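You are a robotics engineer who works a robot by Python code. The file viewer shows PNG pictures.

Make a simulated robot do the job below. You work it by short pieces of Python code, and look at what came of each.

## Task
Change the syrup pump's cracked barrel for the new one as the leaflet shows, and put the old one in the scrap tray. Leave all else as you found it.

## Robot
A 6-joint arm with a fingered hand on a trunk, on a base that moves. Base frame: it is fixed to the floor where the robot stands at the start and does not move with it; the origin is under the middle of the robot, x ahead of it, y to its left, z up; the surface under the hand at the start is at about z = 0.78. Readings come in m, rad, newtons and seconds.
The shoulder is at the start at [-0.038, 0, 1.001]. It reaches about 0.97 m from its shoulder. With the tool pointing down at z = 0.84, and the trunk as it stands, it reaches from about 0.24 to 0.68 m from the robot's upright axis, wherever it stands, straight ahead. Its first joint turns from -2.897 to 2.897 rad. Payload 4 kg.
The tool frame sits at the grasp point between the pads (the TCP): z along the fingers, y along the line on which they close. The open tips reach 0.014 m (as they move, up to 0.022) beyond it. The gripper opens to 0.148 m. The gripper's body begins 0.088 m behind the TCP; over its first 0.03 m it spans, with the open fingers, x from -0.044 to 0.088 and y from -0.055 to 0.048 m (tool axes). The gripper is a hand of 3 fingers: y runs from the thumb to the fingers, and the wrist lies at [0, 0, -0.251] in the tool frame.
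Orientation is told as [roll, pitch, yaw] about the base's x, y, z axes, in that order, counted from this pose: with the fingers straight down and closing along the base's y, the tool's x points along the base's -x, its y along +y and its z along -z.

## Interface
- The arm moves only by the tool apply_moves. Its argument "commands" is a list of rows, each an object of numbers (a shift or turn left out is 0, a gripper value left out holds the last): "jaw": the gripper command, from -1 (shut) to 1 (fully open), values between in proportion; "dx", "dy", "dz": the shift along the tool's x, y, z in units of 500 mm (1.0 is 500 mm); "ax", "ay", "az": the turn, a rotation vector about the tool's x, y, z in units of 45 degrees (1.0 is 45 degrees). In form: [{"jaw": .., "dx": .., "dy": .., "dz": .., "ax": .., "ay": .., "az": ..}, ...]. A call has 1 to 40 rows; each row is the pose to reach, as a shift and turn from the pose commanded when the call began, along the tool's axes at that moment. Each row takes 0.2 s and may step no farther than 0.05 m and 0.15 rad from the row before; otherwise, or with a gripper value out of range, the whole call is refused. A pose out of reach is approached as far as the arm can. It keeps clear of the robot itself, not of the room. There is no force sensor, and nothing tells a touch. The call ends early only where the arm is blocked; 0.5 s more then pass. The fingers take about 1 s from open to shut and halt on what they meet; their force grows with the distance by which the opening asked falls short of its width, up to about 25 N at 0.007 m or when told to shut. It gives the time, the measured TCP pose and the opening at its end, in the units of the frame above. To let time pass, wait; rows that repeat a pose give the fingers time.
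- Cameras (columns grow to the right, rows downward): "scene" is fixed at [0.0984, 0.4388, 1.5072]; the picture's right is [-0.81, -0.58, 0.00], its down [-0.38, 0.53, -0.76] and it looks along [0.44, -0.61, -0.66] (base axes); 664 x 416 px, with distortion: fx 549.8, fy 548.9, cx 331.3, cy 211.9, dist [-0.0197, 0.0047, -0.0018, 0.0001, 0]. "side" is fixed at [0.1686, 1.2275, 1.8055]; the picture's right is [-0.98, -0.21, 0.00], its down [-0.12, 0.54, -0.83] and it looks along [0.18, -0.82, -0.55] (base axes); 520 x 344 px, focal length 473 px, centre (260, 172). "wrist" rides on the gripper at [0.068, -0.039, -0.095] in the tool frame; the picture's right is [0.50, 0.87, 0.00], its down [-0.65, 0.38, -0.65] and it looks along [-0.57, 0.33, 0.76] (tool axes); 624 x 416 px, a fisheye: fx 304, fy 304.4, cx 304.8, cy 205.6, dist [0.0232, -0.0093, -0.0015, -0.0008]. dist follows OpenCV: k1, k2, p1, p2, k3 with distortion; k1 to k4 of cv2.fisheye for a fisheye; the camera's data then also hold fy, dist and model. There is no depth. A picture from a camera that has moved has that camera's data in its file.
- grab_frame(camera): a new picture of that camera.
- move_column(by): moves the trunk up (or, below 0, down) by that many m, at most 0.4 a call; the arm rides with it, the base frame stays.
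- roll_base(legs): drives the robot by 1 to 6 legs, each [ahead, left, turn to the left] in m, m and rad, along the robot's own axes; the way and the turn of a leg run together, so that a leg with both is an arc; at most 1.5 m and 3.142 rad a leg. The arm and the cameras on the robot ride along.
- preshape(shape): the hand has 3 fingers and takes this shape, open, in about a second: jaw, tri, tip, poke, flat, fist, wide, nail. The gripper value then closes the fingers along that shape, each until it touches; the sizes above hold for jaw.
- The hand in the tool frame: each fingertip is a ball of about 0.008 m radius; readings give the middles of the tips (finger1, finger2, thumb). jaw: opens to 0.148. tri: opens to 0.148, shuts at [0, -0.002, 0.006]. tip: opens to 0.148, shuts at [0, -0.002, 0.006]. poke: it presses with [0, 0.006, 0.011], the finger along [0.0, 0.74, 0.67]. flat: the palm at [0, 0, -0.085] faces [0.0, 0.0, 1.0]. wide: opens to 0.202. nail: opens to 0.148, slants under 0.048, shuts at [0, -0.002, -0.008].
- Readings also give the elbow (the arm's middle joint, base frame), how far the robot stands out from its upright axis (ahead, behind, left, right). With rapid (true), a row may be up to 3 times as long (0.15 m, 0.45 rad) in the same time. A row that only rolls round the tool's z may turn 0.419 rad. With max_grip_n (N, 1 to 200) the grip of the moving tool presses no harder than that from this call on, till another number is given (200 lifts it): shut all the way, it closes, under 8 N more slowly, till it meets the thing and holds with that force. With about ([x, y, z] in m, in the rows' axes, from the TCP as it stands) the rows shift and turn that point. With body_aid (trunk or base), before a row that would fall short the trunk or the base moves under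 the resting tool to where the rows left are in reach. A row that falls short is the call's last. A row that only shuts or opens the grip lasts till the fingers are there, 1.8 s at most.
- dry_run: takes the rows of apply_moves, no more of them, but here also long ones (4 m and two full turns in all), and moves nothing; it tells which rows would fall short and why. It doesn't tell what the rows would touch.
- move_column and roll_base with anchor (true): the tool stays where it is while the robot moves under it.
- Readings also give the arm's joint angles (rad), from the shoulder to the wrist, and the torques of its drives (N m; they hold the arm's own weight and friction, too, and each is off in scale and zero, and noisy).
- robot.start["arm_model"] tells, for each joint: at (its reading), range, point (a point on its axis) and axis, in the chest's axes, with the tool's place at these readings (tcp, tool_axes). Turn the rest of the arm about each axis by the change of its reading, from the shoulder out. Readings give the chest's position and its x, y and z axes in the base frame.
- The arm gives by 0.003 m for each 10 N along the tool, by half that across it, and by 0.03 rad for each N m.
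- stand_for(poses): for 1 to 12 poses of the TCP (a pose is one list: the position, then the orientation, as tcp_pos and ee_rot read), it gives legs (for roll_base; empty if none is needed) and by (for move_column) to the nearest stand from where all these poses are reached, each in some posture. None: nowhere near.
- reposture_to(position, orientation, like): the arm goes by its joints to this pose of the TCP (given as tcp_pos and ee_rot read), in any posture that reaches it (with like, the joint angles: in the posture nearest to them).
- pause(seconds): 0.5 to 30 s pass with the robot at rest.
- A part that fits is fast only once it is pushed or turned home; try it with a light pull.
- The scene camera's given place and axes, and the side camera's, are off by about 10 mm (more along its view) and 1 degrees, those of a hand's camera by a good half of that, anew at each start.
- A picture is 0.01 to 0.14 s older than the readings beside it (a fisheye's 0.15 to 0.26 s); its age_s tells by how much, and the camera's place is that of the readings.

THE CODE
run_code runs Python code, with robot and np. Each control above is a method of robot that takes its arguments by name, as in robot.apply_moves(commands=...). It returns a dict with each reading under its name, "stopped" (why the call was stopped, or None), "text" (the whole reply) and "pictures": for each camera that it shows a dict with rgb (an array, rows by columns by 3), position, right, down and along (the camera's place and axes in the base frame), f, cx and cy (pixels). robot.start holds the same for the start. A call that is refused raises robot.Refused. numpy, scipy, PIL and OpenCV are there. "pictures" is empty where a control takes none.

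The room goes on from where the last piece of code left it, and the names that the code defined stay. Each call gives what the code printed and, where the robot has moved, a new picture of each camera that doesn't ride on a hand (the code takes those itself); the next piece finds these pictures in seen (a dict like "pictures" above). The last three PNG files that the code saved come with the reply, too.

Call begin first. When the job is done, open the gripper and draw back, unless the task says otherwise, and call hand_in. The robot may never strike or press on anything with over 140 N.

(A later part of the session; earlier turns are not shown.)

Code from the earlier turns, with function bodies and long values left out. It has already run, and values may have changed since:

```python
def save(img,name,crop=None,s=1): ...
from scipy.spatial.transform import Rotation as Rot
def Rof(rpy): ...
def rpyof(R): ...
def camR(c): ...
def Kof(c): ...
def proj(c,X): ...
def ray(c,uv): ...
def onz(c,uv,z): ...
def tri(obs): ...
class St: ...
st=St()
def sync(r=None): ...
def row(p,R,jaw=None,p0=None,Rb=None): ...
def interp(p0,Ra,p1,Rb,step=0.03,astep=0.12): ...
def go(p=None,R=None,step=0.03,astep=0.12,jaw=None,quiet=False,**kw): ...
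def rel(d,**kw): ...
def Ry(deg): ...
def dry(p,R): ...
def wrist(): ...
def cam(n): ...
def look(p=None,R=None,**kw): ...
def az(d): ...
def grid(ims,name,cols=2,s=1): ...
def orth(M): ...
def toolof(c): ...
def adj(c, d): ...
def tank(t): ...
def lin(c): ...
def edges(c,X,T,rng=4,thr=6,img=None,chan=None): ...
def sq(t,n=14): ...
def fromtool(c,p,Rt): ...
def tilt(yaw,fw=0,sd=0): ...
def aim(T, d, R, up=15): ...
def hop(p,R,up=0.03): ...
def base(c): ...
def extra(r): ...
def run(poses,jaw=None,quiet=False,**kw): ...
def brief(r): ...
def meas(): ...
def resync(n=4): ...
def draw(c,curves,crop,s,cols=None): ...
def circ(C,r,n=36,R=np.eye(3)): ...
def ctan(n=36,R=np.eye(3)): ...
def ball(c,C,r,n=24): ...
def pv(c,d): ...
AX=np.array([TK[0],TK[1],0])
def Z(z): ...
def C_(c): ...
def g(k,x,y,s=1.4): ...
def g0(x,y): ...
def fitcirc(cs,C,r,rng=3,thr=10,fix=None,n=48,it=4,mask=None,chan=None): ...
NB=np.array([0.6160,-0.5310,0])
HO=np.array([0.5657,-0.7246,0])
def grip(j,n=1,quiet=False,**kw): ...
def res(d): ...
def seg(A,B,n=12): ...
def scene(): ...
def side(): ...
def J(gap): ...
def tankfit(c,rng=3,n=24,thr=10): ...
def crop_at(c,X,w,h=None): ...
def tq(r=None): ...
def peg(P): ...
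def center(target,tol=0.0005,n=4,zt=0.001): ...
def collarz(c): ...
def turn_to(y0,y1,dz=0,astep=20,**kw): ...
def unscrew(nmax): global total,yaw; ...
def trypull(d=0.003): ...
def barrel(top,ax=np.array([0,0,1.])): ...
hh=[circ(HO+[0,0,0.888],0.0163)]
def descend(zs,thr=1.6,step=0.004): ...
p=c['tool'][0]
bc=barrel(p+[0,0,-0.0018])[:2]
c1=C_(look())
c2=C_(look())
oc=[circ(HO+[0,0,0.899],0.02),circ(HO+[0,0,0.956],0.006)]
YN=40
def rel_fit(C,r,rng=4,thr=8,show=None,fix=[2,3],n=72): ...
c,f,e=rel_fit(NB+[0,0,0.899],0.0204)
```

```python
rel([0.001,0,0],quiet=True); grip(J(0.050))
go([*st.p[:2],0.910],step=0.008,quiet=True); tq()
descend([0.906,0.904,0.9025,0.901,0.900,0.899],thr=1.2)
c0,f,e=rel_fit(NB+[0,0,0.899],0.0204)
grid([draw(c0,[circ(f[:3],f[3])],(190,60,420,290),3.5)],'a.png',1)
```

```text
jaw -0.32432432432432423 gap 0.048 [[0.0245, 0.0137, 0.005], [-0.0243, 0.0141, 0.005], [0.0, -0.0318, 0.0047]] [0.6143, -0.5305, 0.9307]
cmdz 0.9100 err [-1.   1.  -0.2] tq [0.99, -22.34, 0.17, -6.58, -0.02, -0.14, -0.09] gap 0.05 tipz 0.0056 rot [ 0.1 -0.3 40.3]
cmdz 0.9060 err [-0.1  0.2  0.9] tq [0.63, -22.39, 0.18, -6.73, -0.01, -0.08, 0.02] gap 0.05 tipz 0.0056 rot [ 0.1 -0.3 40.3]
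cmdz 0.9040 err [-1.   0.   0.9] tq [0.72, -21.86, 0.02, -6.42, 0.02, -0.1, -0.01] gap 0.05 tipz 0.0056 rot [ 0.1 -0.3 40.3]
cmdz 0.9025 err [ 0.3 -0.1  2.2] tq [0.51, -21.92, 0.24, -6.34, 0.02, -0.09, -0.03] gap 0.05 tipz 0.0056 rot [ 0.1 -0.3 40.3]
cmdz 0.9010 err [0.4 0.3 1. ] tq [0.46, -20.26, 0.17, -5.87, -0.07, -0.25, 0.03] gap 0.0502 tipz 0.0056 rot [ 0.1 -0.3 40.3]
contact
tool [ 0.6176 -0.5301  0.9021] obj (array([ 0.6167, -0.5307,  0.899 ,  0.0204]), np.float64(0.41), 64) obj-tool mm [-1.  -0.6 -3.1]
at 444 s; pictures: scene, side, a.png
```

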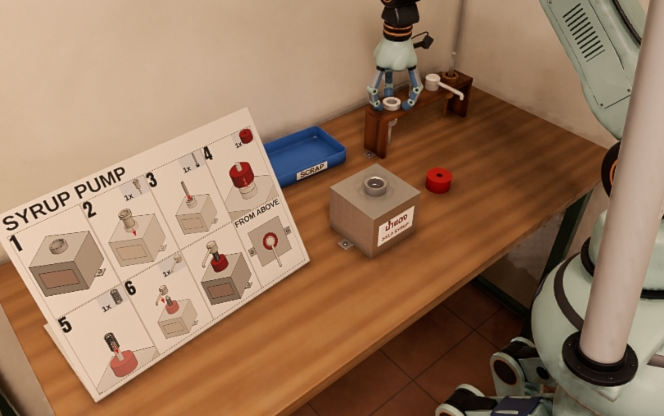

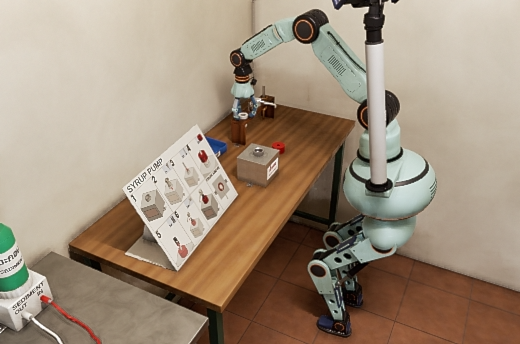

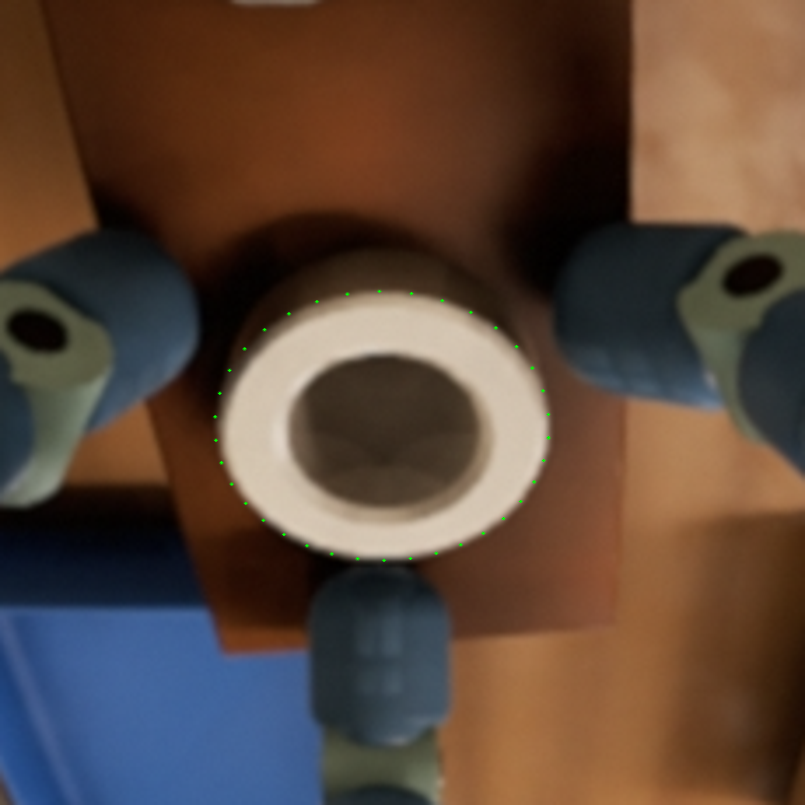

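```python
rel([-0.0006,-0.0004,0.0005],quiet=True)
grip(-1,max_grip_n=14); c1,f,e=rel_fit(NB+[0,0,0.899],0.0204); tq()
rel([0,0,0.012],step=0.003,quiet=True); tq(); c2=C_(look()); p=c2['tool'][0]
grid([draw(c1,[circ(f[:3],f[3])],(190,60,420,290),3.5),draw(c2,barrel(p+e)[:2],(190,60,420,290),3.5)],'a.png',2)
```

```text
jaw -1 gap 0.035 [[0.021, 0.0128, 0.0063], [-0.0222, 0.0126, 0.0063], [-0.0001, -0.0244, 0.0057]] [0.6159, -0.5315, 0.9024]
tool [ 0.616  -0.5315  0.9023] obj (array([ 0.6155, -0.5302,  0.899 ,  0.0204]), np.float64(0.28), 56) obj-tool mm [-0.5  1.3 -3.3]
cmdz 0.9015 err [-0.6  0.   0.6] tq [0.04, -21.62, 0.11, -6.38, 0.1, -0.17, -0.01] gap 0.0355 tipz 0.0048 rot [ 0.1 -0.4 40.3]
cmdz 0.9135 err [-1.9  1.3  1.1] tq [0.63, -21.63, -0.11, -6.8, 0.12, 0.07, -0.04] gap 0.0358 tipz 0.0048 rot [-0.1 -0.4 40.3]
at 448 s; pictures: scene, side, a.png
```

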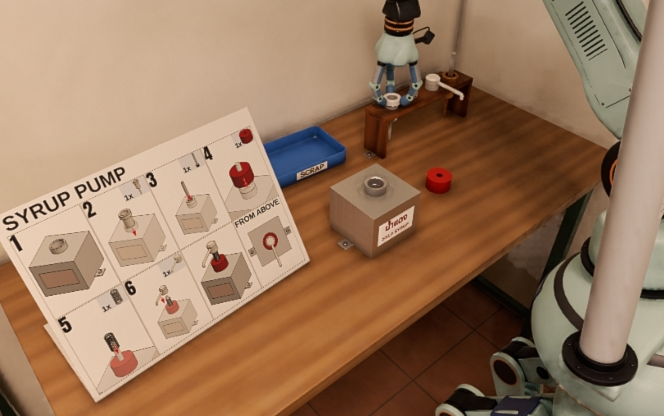

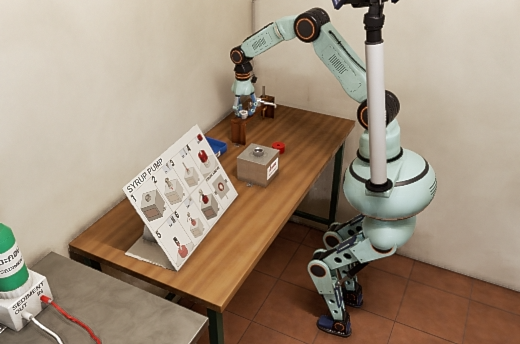

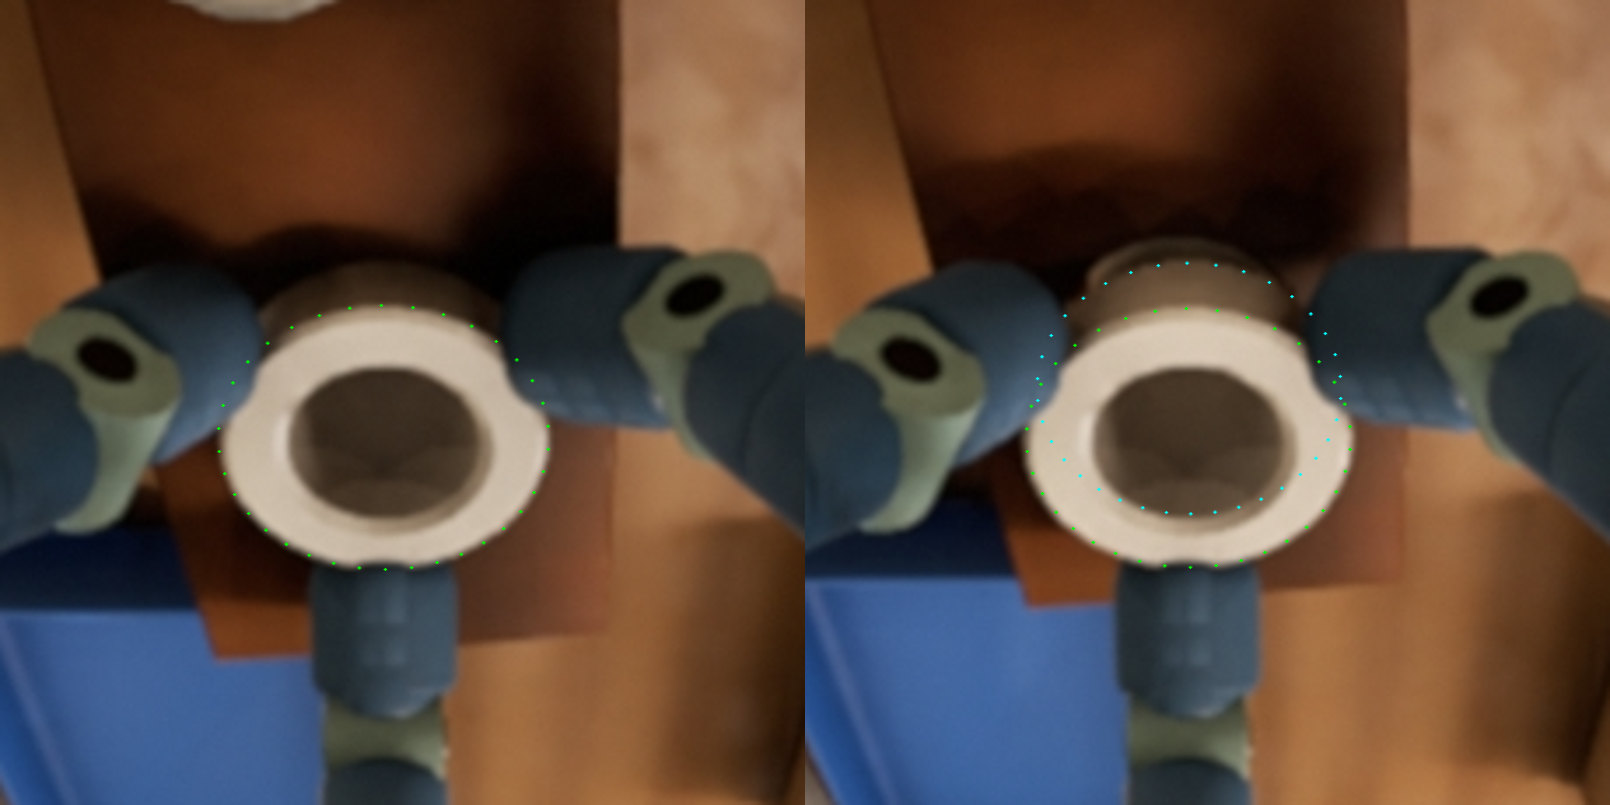

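```python
rel([0,0,0.045],step=0.005,quiet=True); tq(); rel([0,0,0.08],step=0.01,quiet=True); tq()
c1=C_(look()); p=c1['tool'][0]
i1=draw(c1,barrel(p+e),(210,20,400,260),3.2)
go(Z(1.04),step=0.015,quiet=True); tq(); c=center(Z(1.03),n=2); p=c['tool'][0]
nk=[circ(Z(0.896),0.020),circ(Z(0.896),0.016)]
grid([i1,draw(c,barrel(p+e)+nk,(210,20,400,260),3.2),draw(scene(),barrel(p+e)+nk,(340,90,420,200),7)],'a.png',3)
```

```text
cmdz 0.9585 err [-1.5  1.8 -0.4] tq [0.34, -21.72, 0.35, -7.38, 0.02, 0.0, 0.01] gap 0.0358 tipz 0.0048 rot [ 0.1 -0.4 40.3]
cmdz 1.0385 err [-2.6 -1.3  2.1] tq [0.39, -20.67, 0.0, -7.68, -0.01, -0.03, 0.0] gap 0.0358 tipz 0.0048 rot [ 0.1 -0.4 40.3]
cmdz 1.0400 err [-4.  -1.   2.4] tq [0.04, -12.1, 0.07, -6.93, 0.1, 0.05, -0.02] gap 0.0351 tipz 0.0056 rot [ 0.1 -0.4 40.3]
tankfit n 79 med 0.32 shift [-0.3  0.4 -0.5] tool [ 0.487  -0.2616  1.0413] vs cmd [-3.4 -0.7  1.3] rot [ 0.08 -0.44 40.25]
tankfit n 77 med 0.29 shift [ 0.7 -0.2  0.6] tool [ 0.4906 -0.2601  1.0309] vs cmd [-2.8  0.1  1. ] rot [ 0.04 -0.41 40.22]
at 459 s; pictures: scene, side, a.png
```

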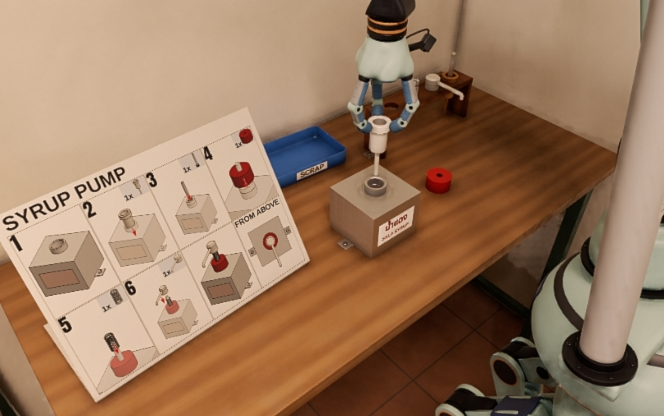

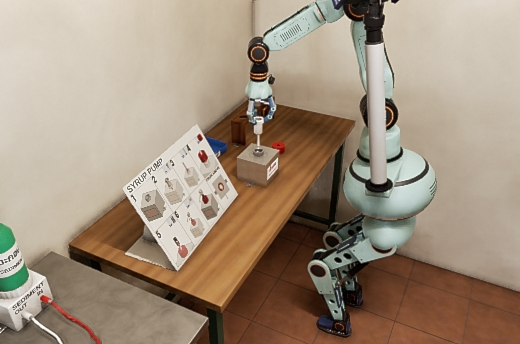

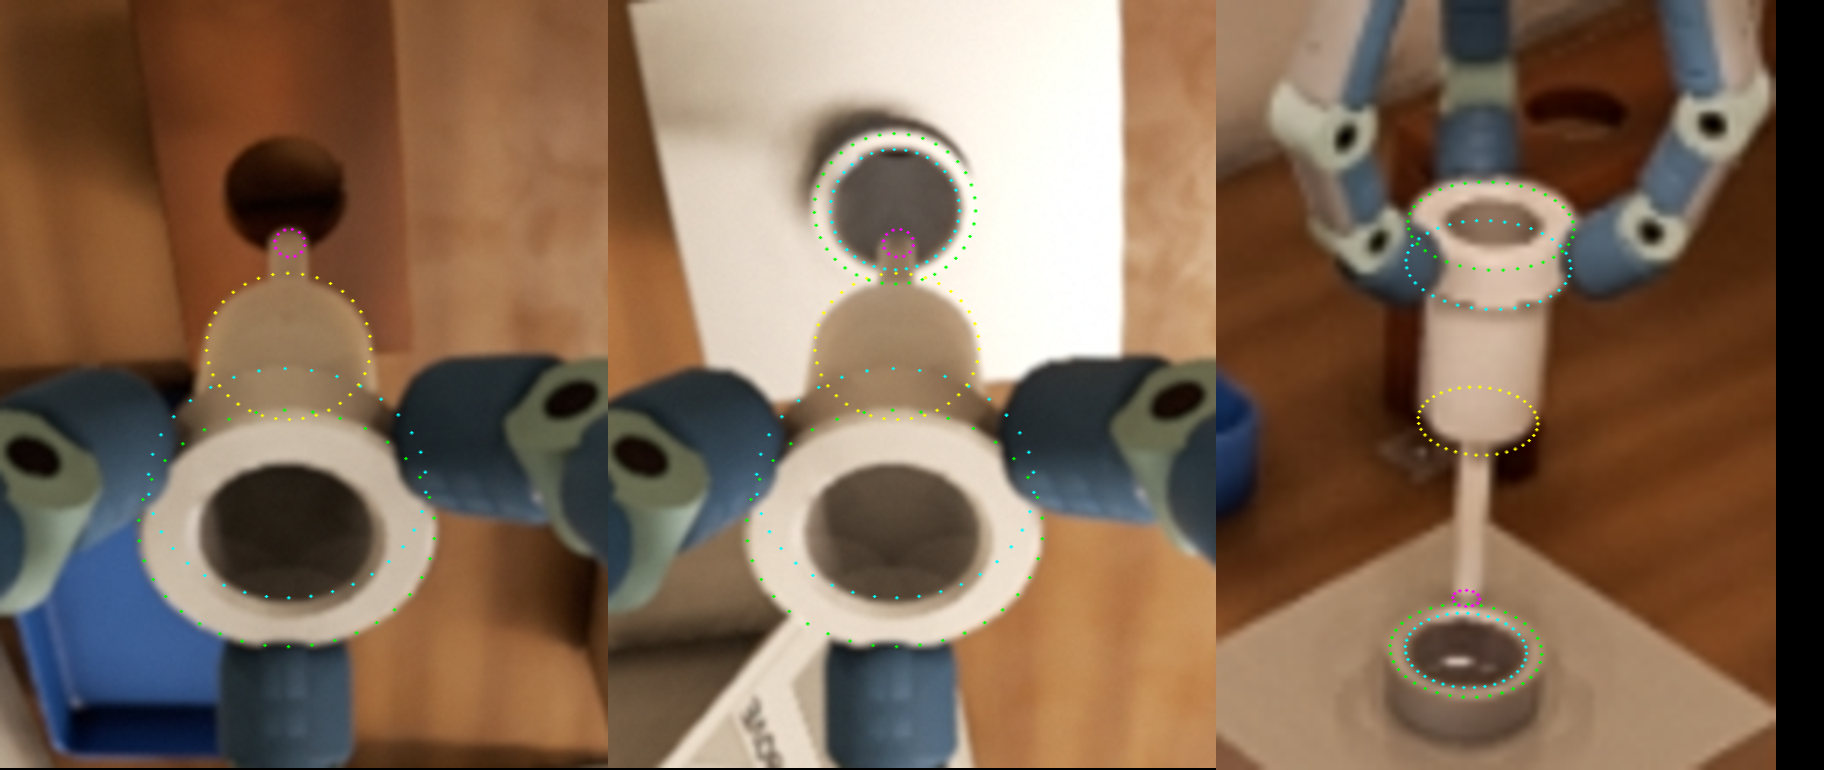

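```python
eB=np.array([-0.0005,0.0012,-0.0033]); TB=AX-[eB[0],eB[1],0]
rel([0.0003,-0.0015,0],quiet=True); rel([0,0,-0.066],step=0.008,quiet=True); c=center(TB+[0,0,0.963],n=3); p=c['tool'][0]; tq()
grid([draw(c,barrel(p+eB)[:3]+nk,(220,70,390,260),5),draw(scene(),barrel(p+eB)[:3]+nk,(350,130,405,200),13)],'a.png',2)
```

```text
tankfit n 66 med 0.32 shift [-1.  -0.1  0.2] tool [ 0.4922 -0.2622  0.965 ] vs cmd [-1.5 -0.4  1.2] rot [ 0.12 -0.44 40.27]
tankfit n 66 med 0.3 shift [-0.1 -0.3 -0. ] tool [ 0.4908 -0.2619  0.9628] vs cmd [-1.6 -0.2  0.8] rot [ 0.08 -0.44 40.25]
cmdz 0.9620 err [-2.4  0.3  0.3] tq [-0.54, -14.21, 0.29, -5.97, 0.02, -0.07, 0.0] gap 0.036 tipz 0.0053 rot [ 0.1 -0.4 40.3]
at 463 s; pictures: scene, side, a.png
```

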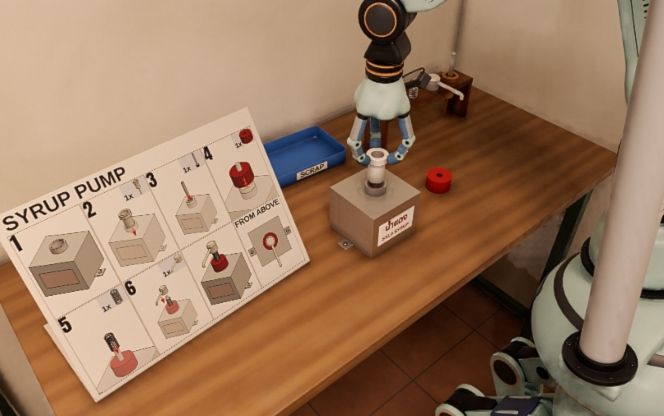

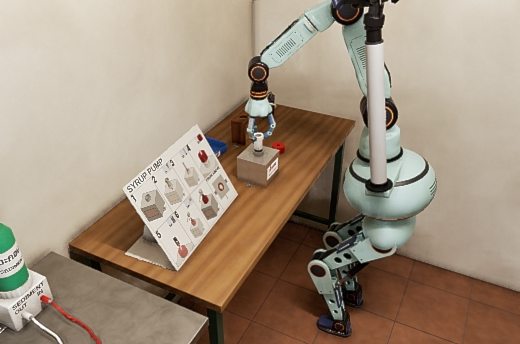

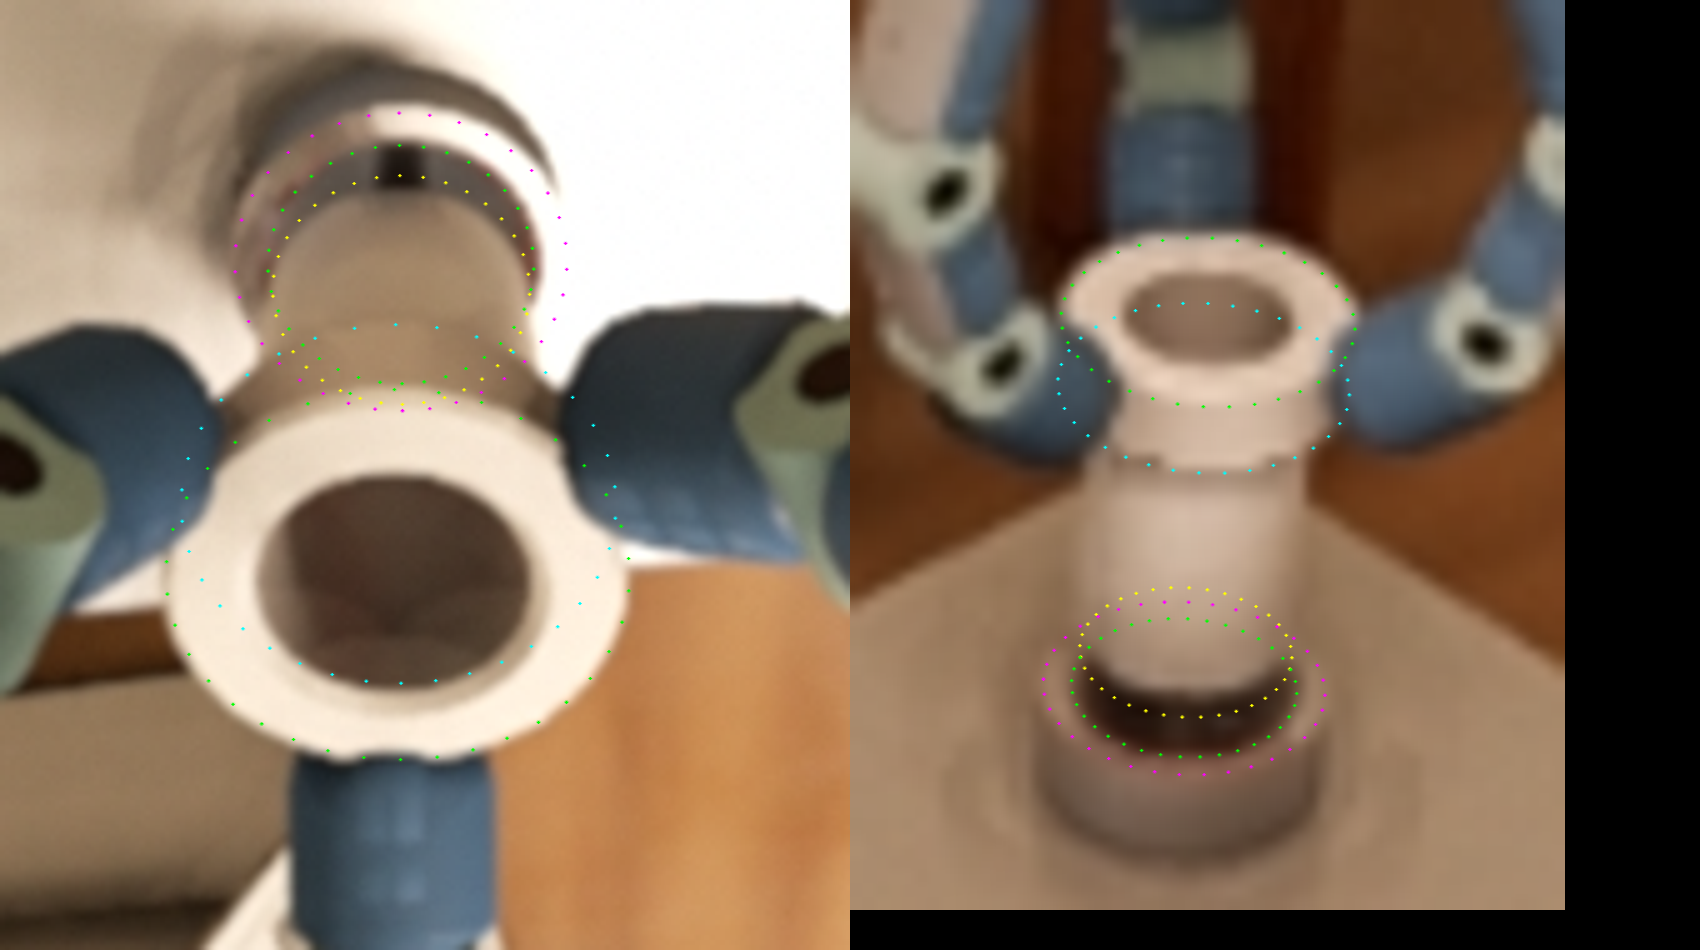

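```python
ct=descend([0.958,0.954,0.951,0.948,0.944,0.935,0.925,0.917,0.913,0.911,0.9095,0.908,0.9065],thr=1.6)
c=tankfit(look()); p=c['tool'][0]
fl=[circ(Z(0.896),0.020),circ(Z(0.907),0.020)]
grid([draw(c,fl,(220,70,390,260),5),draw(scene(),fl,(350,140,405,210),13)],'a.png',2)
```

```text
cmdz 0.9580 err [-3.  -0.2  0.5] tq [-0.6, -13.8, 0.13, -5.9, -0.05, -0.09, 0.03] gap 0.036 tipz 0.0053 rot [ 0.1 -0.4 40.3]
cmdz 0.9540 err [-0.8  0.4  0.5] tq [-0.37, -14.42, 0.03, -5.89, 0.01, -0.08, 0.01] gap 0.036 tipz 0.0053 rot [ 0.1 -0.4 40.3]
cmdz 0.9510 err [-3.6  0.1  0.3] tq [-0.27, -14.63, 0.35, -5.78, -0.01, -0.08, 0.0] gap 0.036 tipz 0.0053 rot [ 0.1 -0.4 40.3]
cmdz 0.9480 err [-2.8 -0.4 -0.3] tq [-0.29, -14.49, 0.12, -5.61, 0.0, -0.05, 0.0] gap 0.036 tipz 0.0053 rot [ 0.1 -0.4 40.3]
cmdz 0.9440 err [-1.5 -0.4  0.3] tq [-0.47, -14.45, 0.1, -5.74, -0.03, -0.06, -0.01] gap 0.036 tipz 0.0053 rot [ 0.1 -0.4 40.3]
cmdz 0.9350 err [-1.6  1.5  2.4] tq [-0.66, -14.76, 0.06, -5.44, 0.0, -0.09, 0.03] gap 0.036 tipz 0.0053 rot [ 0.1 -0.4 40.3]
cmdz 0.9250 err [-1.6 -0.3  2.4] tq [-0.64, -14.62, 0.23, -5.27, -0.01, -0.08, 0.04] gap 0.036 tipz 0.0053 rot [ 0.1 -0.4 40.3]
cmdz 0.9170 err [-2.7 -0.4  1.2] tq [-0.71, -14.77, 0.24, -5.29, -0.04, -0.14, 0.01] gap 0.036 tipz 0.005 rot [ 0.1 -0.4 40.3]
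cmdz 0.9130 err [-2.6 -1.2  0.8] tq [-0.49, -15.25, 0.18, -4.98, 0.0, 0.03, -0.01] gap 0.036 tipz 0.005 rot [ 0.1 -0.4 40.3]
cmdz 0.9110 err [-2.7  0.3 -0.2] tq [-0.58, -15.07, 0.1, -5.24, -0.01, -0.14, 0.02] gap 0.036 tipz 0.005 rot [ 0.1 -0.4 40.3]
cmdz 0.9095 err [-1.8 -0.3  0.4] tq [-0.52, -14.55, 0.15, -5.13, -0.01, 0.09, 0.01] gap 0.0362 tipz 0.0049 rot [ 0.1 -0.4 40.3]
cmdz 0.9080 err [-1.3  0.1  1.8] tq [-1.04, -13.97, 0.24, -5.34, 0.04, -0.14, 0.06] gap 0.0362 tipz 0.0049 rot [ 0.1 -0.4 40.3]
cmdz 0.9065 err [-1.8 -0.5  3.2] tq [-0.74, -11.62, 0.28, -4.07, 0.05, -0.28, -0.01] gap 0.0363 tipz 0.0049 rot [ 0.1 -0.4 40.4]
contact
tankfit n 75 med 0.29 shift [-0.8 -0.3 -0. ] tool [ 0.4908 -0.2619  0.9096] vs cmd [-1.7 -0.2  3.1] rot [ 0.06 -0.44 40.3 ]
at 471 s; pictures: scene, side, a.png
```

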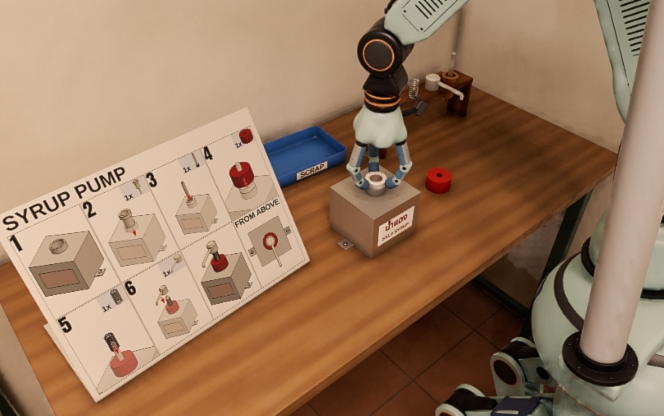

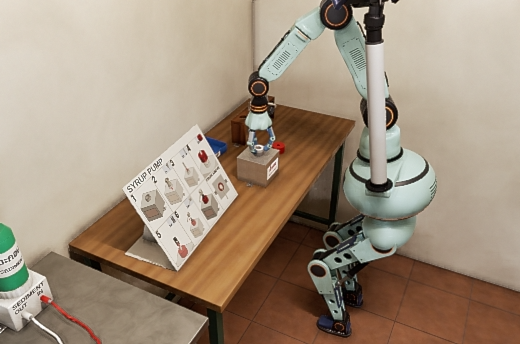

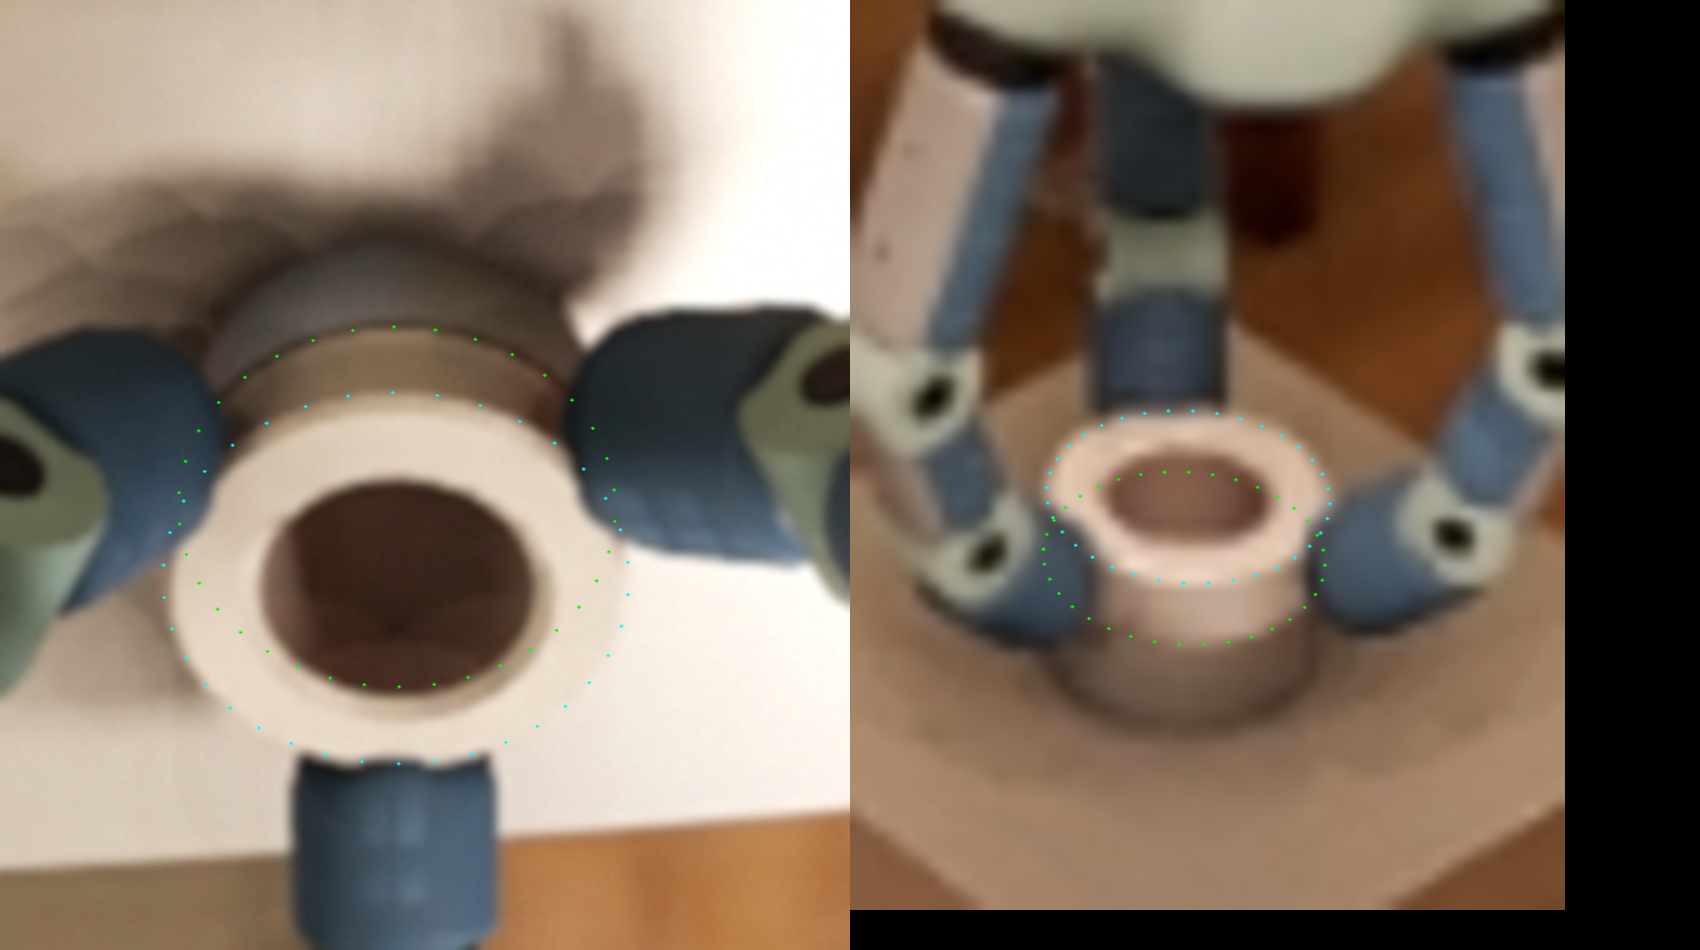

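```python
rel([0,0,0.002],quiet=True); grip(J(0.046)); grip(J(0.060)); rel([0,0,0.05],step=0.012,quiet=True)
c=tankfit(look()); BO=fitcirc([c],Z(0.907),0.012,rng=4,thr=8,fix=[2]); print('bore',BO); print('flange',fitcirc([c],Z(0.907),0.020,rng=3,thr=5,fix=[2]))
i1=draw(c,[circ(BO[0][:3],BO[0][3])]+fl,(220,40,390,230),4)
YP=25
rel([0,0,0.06],quiet=True); go(HO+[0,0,1.02],Ry(YP),step=0.025,jaw=J(0.05),quiet=True); resync(4); go(HO+[0,0,0.99],Ry(YP),step=0.01)
c,f,e=rel_fit(HO+[0,0,0.899],0.020); print(fitcirc([c],HO+[0,0,0.956],0.006,rng=4,thr=5,fix=[2]))
grid([i1,draw(c,[circ(f[:3],f[3]),circ(f[:3]+[0,0,0.057],0.006)],(220,20,390,210),4)],'a.png')
```

```text
jaw -0.3783783783783784 gap 0.0464 [[0.0255, 0.0145, 0.0064], [-0.026, 0.014, 0.0046], [-0.0004, -0.03, 0.0056]] [0.4906, -0.2621, 0.9093]
jaw -0.18918918918918914 gap 0.0595 [[0.0317, 0.019, 0.0064], [-0.0318, 0.0188, 0.0048], [0.001, -0.0379, 0.0062]] [0.4906, -0.2621, 0.9093]
tankfit n 81 med 0.38 shift [-1.  -0.9  0.5] tool [ 0.4917 -0.2624  0.9593] vs cmd [-0.8 -0.7  0.8] rot [ 0.1  -0.42 40.25]
bore (array([ 0.4903, -0.2611,  0.907 ,  0.0117]), np.float64(0.06), 49)
flange (array([ 0.49  , -0.2611,  0.907 ,  0.0197]), np.float64(0.15), 41)
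resync [ 0.0014  0.0003 -0.0004] [0.0005 0.0007 0.0007] [ 0.0887 -0.4768  0.0544]
t 484.4 tcp [0.5664, -0.7242, 0.9901] err mm [0.7 0.4 0.1] rot [ 0.3  0.2 24.9] gap 0.0499 stop None
tool [ 0.5665 -0.7234  0.9905] obj (array([ 0.5666, -0.7243,  0.899 ,  0.02  ]), np.float64(0.27), 66) obj-tool mm [  0.   -1.  -91.5]
(array([ 0.5666, -0.7242,  0.956 ,  0.006 ]), np.float64(0.1), 49)
at 485 s; pictures: scene, side, a.png
```

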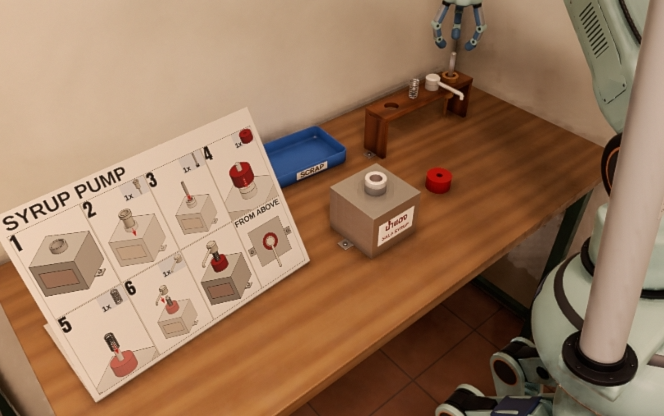

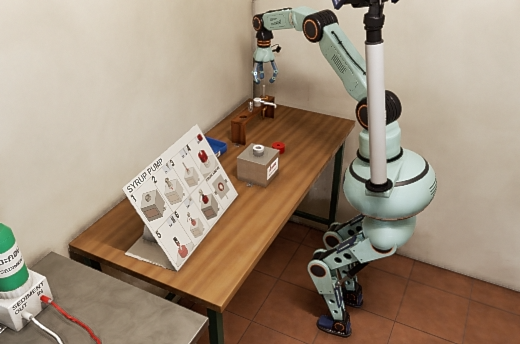

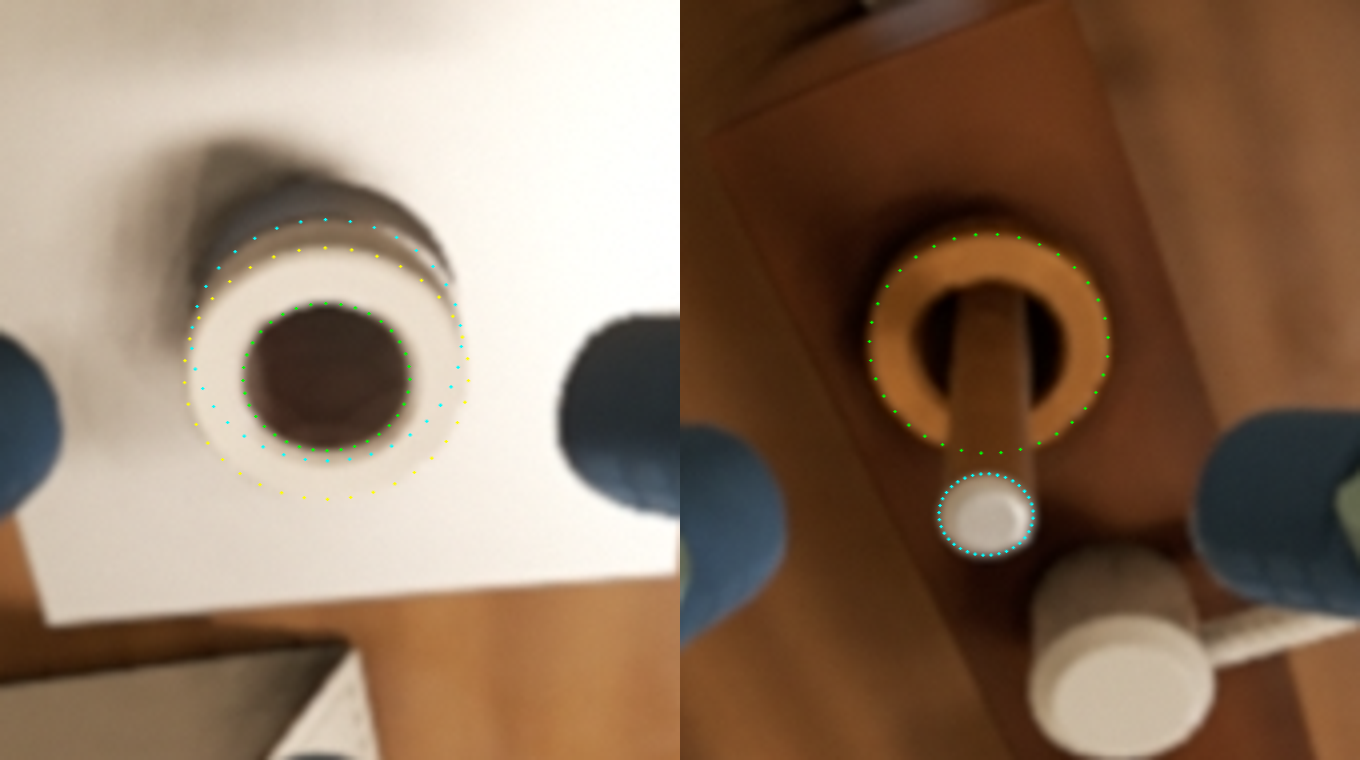

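```python
st.R=Rot.from_rotvec(np.radians([0.2,0.1,0])).as_matrix()@st.R
go(st.p+[0.0005,-0.0012,0],Ry(YP),jaw=J(0.034),quiet=True); rel([0,0,-0.056],step=0.01,quiet=True)
want=0.0007*az(YP+120)
for i in range(3):
    c,f,e=rel_fit(HO+[0.0005,0,0.899],0.020,rng=5)
    d=(e-want)*[1,1,0]
    if np.linalg.norm(d)<0.0006: break
    rel(d*0.9,quiet=True)
grip(J(0.024)); c0=C_(look()); grip(-1,max_grip_n=12); c1=C_(look()); tq()
cc=[circ(f[:3],f[3]),circ(f[:3]+[0,0,0.057],0.006)]
grid([draw(k,cc,(220,70,390,300),4) for k in (c0,c1)],'a.png')
```

```text
tool [ 0.565  -0.7268  0.9326] obj (array([ 0.5658, -0.7244,  0.899 ,  0.02  ]), np.float64(0.25), 50) obj-tool mm [  0.8   2.3 -33.6]
tool [ 0.5666 -0.725   0.9327] obj (array([ 0.5663, -0.7246,  0.899 ,  0.02  ]), np.float64(0.22), 53) obj-tool mm [ -0.3   0.4 -33.7]
jaw -0.6756756756756757 gap 0.0235 [[0.0165, 0.0082, 0.0057], [-0.0145, 0.009, 0.0047], [-0.0003, -0.0176, 0.0047]] [0.5661, -0.7254, 0.933]
jaw -1 gap 0.0082 [[0.0112, 0.0069, 0.0065], [-0.0108, 0.0049, 0.0059], [-0.0003, -0.0114, 0.0052]] [0.5661, -0.7254, 0.9328]
cmdz 0.9340 err [-1.3 -1.3 -1.1] tq [1.74, -24.47, 0.3, -7.27, -0.01, -0.06, -0.03] gap 0.0082 tipz 0.0053 rot [-0.2  0.1 25. ]
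at 492 s; pictures: scene, side, a.png
```

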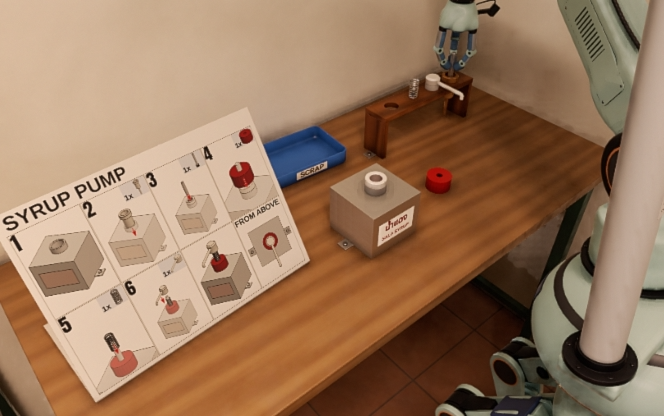

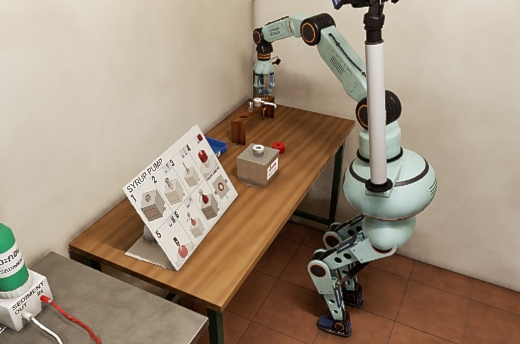

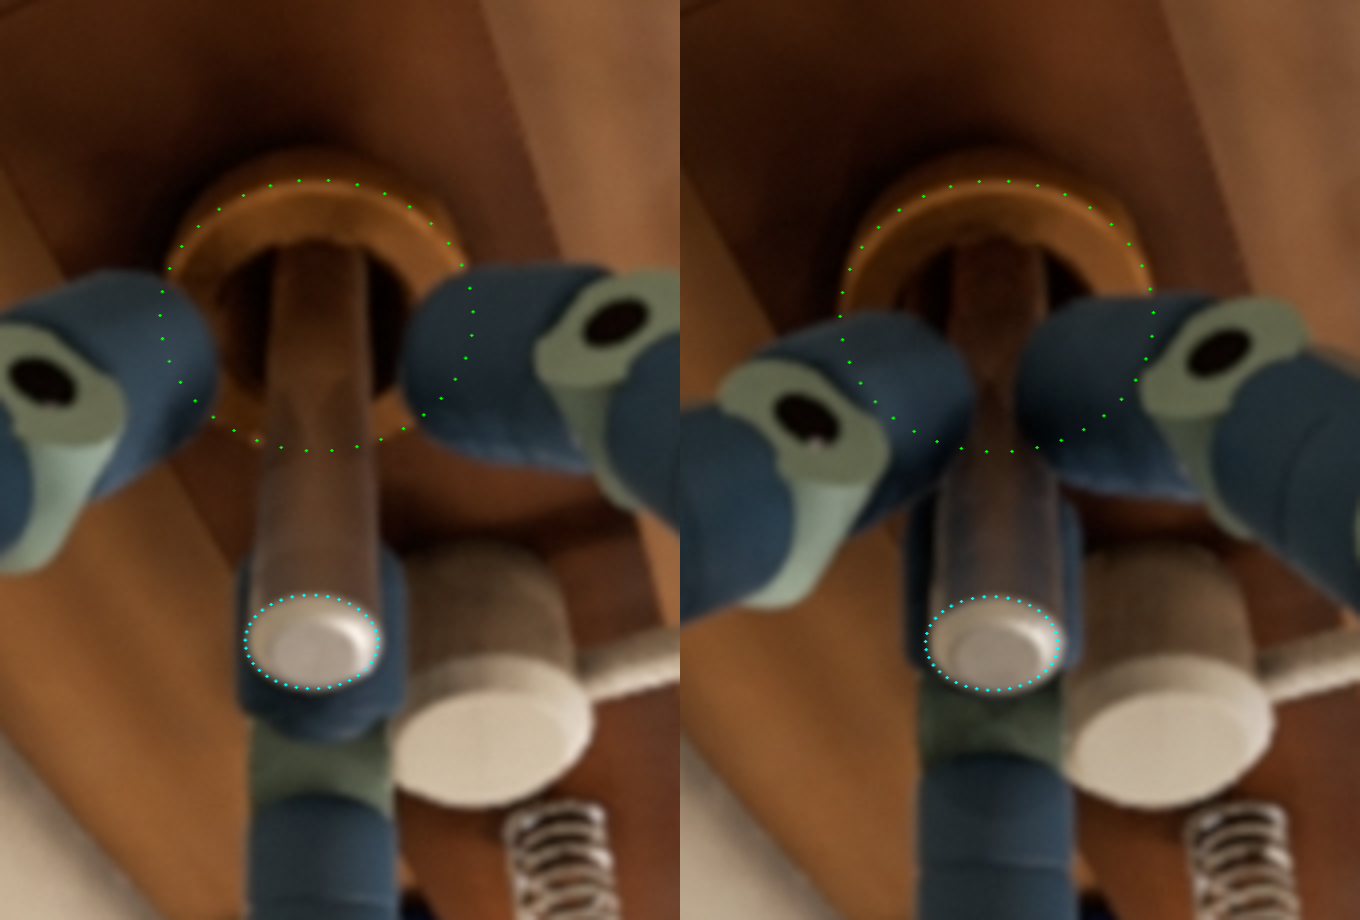

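```python
ims=[];sc=[]
for dz in [0.012,0.025,0.035]:
    rel([0,0,dz],step=0.004,quiet=True); tq(); c=C_(look()); ims.append(draw(c,cc[:1],(220,20,390,300),3)); sc.append(draw(scene(),cc[:1],(420,10,485,100),7.8))
grid(ims+sc,'a.png',3); print(c['tool'][0])
```

```text
cmdz 0.9460 err [ 0.3 -1.   0.8] tq [2.02, -23.39, 0.08, -7.45, -0.01, 0.01, 0.01] gap 0.0082 tipz 0.0053 rot [-0.2  0.1 25. ]
cmdz 0.9710 err [-0.2 -0.3  0.9] tq [1.38, -23.79, -0.06, -7.61, -0.07, -0.05, 0.01] gap 0.0082 tipz 0.0054 rot [-0.2  0.1 25. ]
cmdz 1.0060 err [-1.4  0.3  0.1] tq [1.9, -23.03, 0.01, -7.58, 0.0, 0.02, -0.06] gap 0.0082 tipz 0.0054 rot [-0.2  0.1 25. ]
[ 0.566  -0.7237  1.0055]
at 498 s; pictures: scene, side, a.png
```

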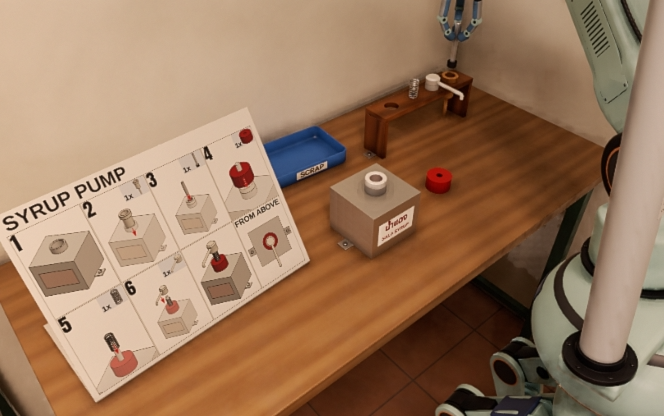

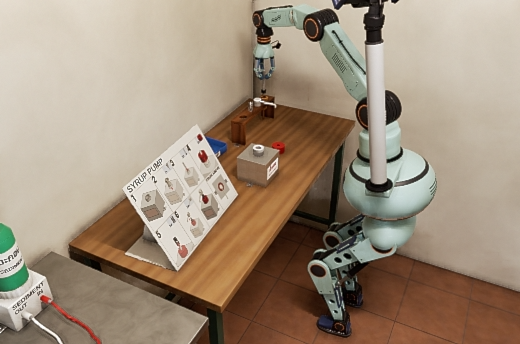

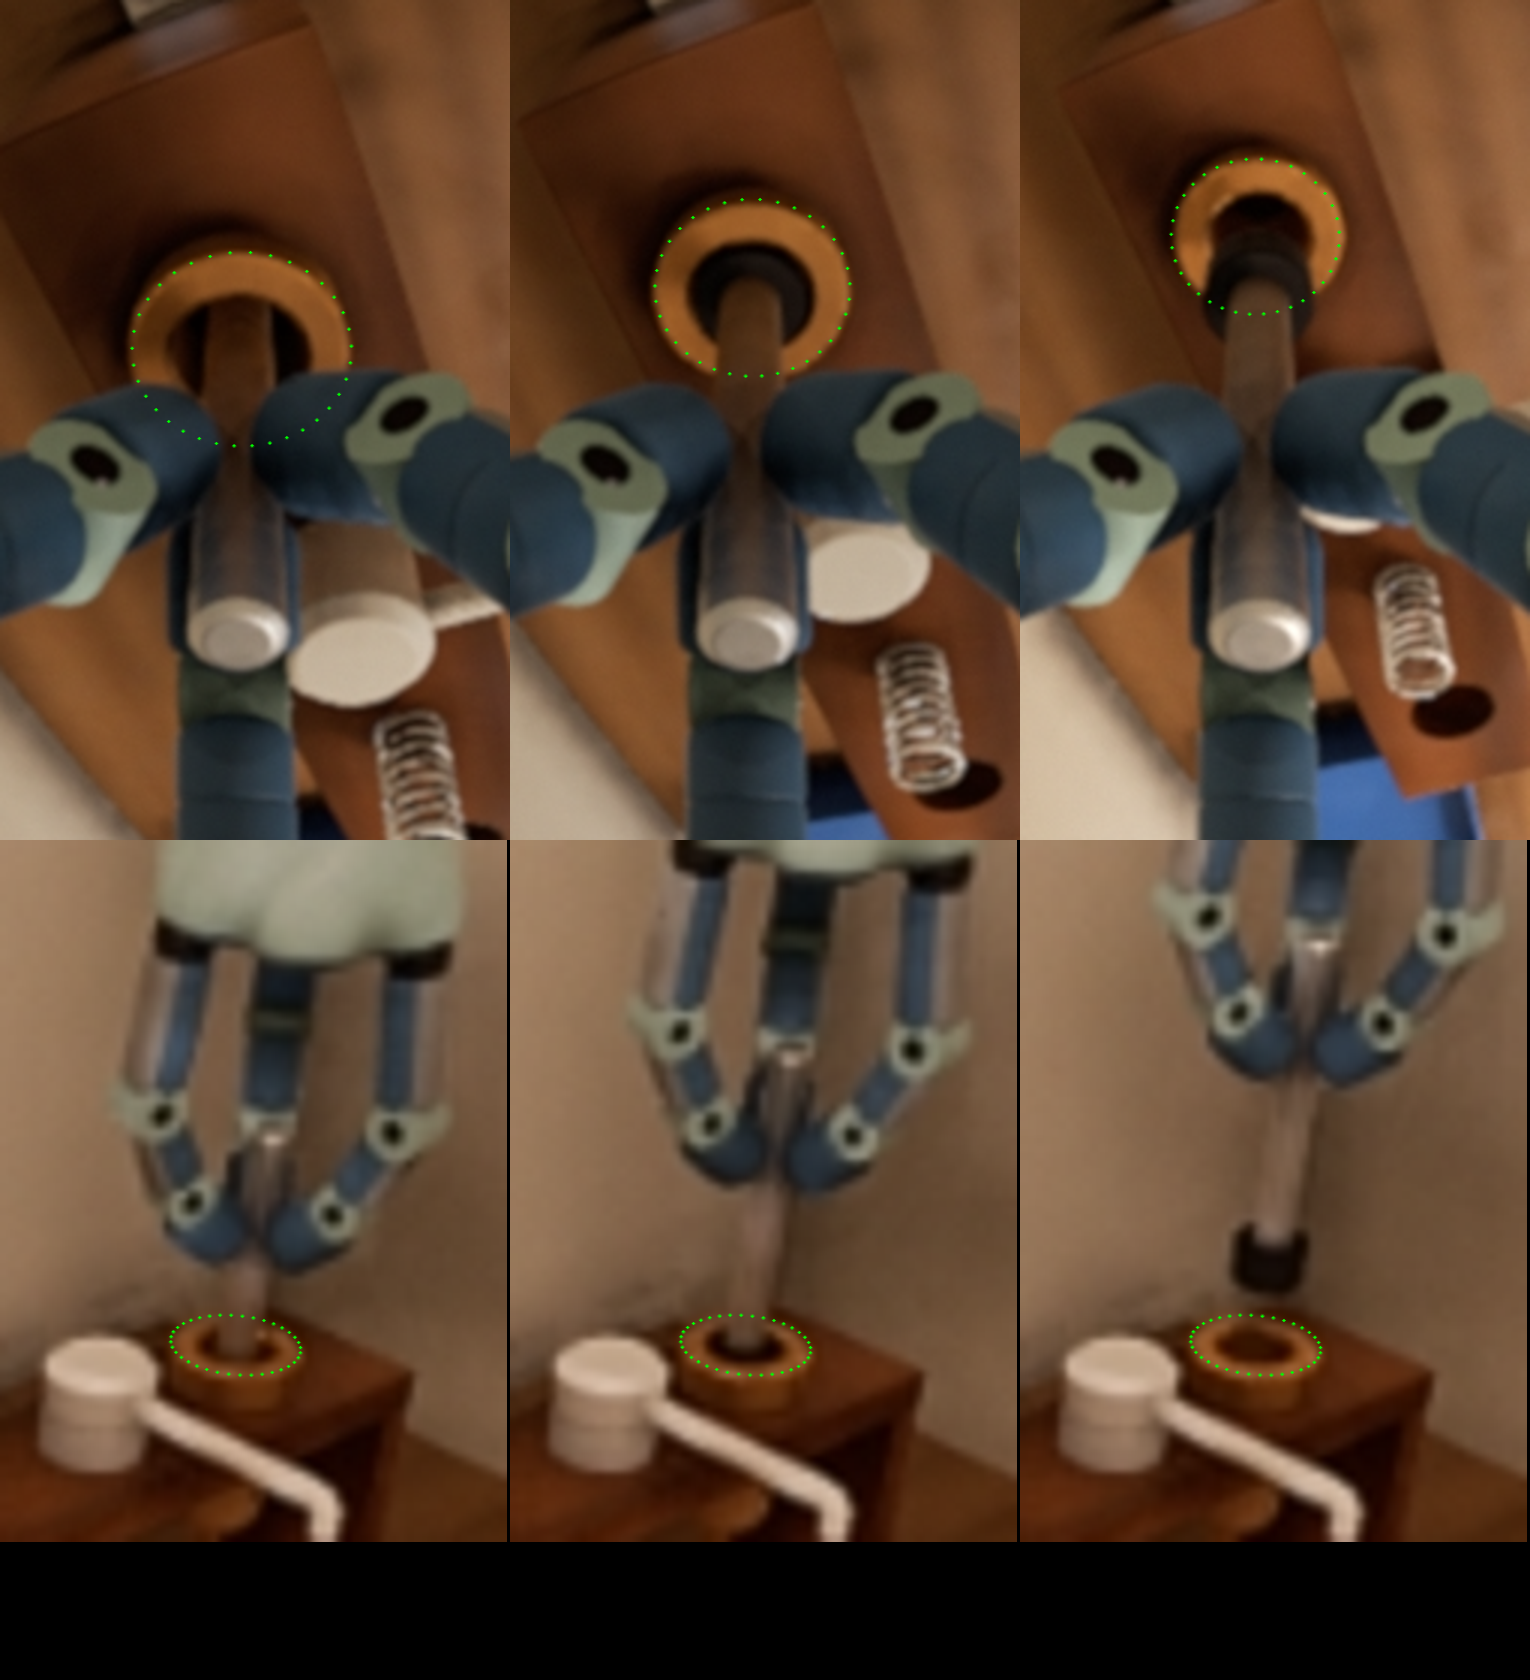

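```python
rel([0,0,0.045],step=0.012,quiet=True); go(Z(1.05),step=0.015,quiet=True); c=center(Z(1.01),n=3); p=c['tool'][0]
def piston(p,d=(0,0,0)):
    q=p+np.array(d,float); return [circ(q+[0,0,-0.070],0.0108),circ(q+[0,0,-0.084],0.0108),circ(p+[0,0,0.0233],0.006)]
bo=[circ(Z(0.907),0.0117)]
s=scene()
grid([draw(c,piston(p)+bo,(250,60,360,260),5.5),draw(s,piston(p)+bo,(355,115,400,195),13.5)],'a.png',2)
```

```text
tankfit n 84 med 0.17 shift [-0.2 -0.9  1. ] tool [ 0.4872 -0.263   1.0482] vs cmd [-3.2 -2.1 -1.8] rot [ 0.17  0.1  24.98]
tankfit n 76 med 0.16 shift [-0.5 -0.4  0.4] tool [ 0.4901 -0.2583  1.0145] vs cmd [-3.1  0.7 -1.1] rot [ 0.24  0.09 24.94]
tankfit n 73 med 0.17 shift [-0. -1. -0.] tool [ 0.4904 -0.2613  1.0112] vs cmd [-3.1  0.1 -0.3] rot [ 0.19  0.11 24.95]
at 509 s; pictures: scene, side, a.png
```

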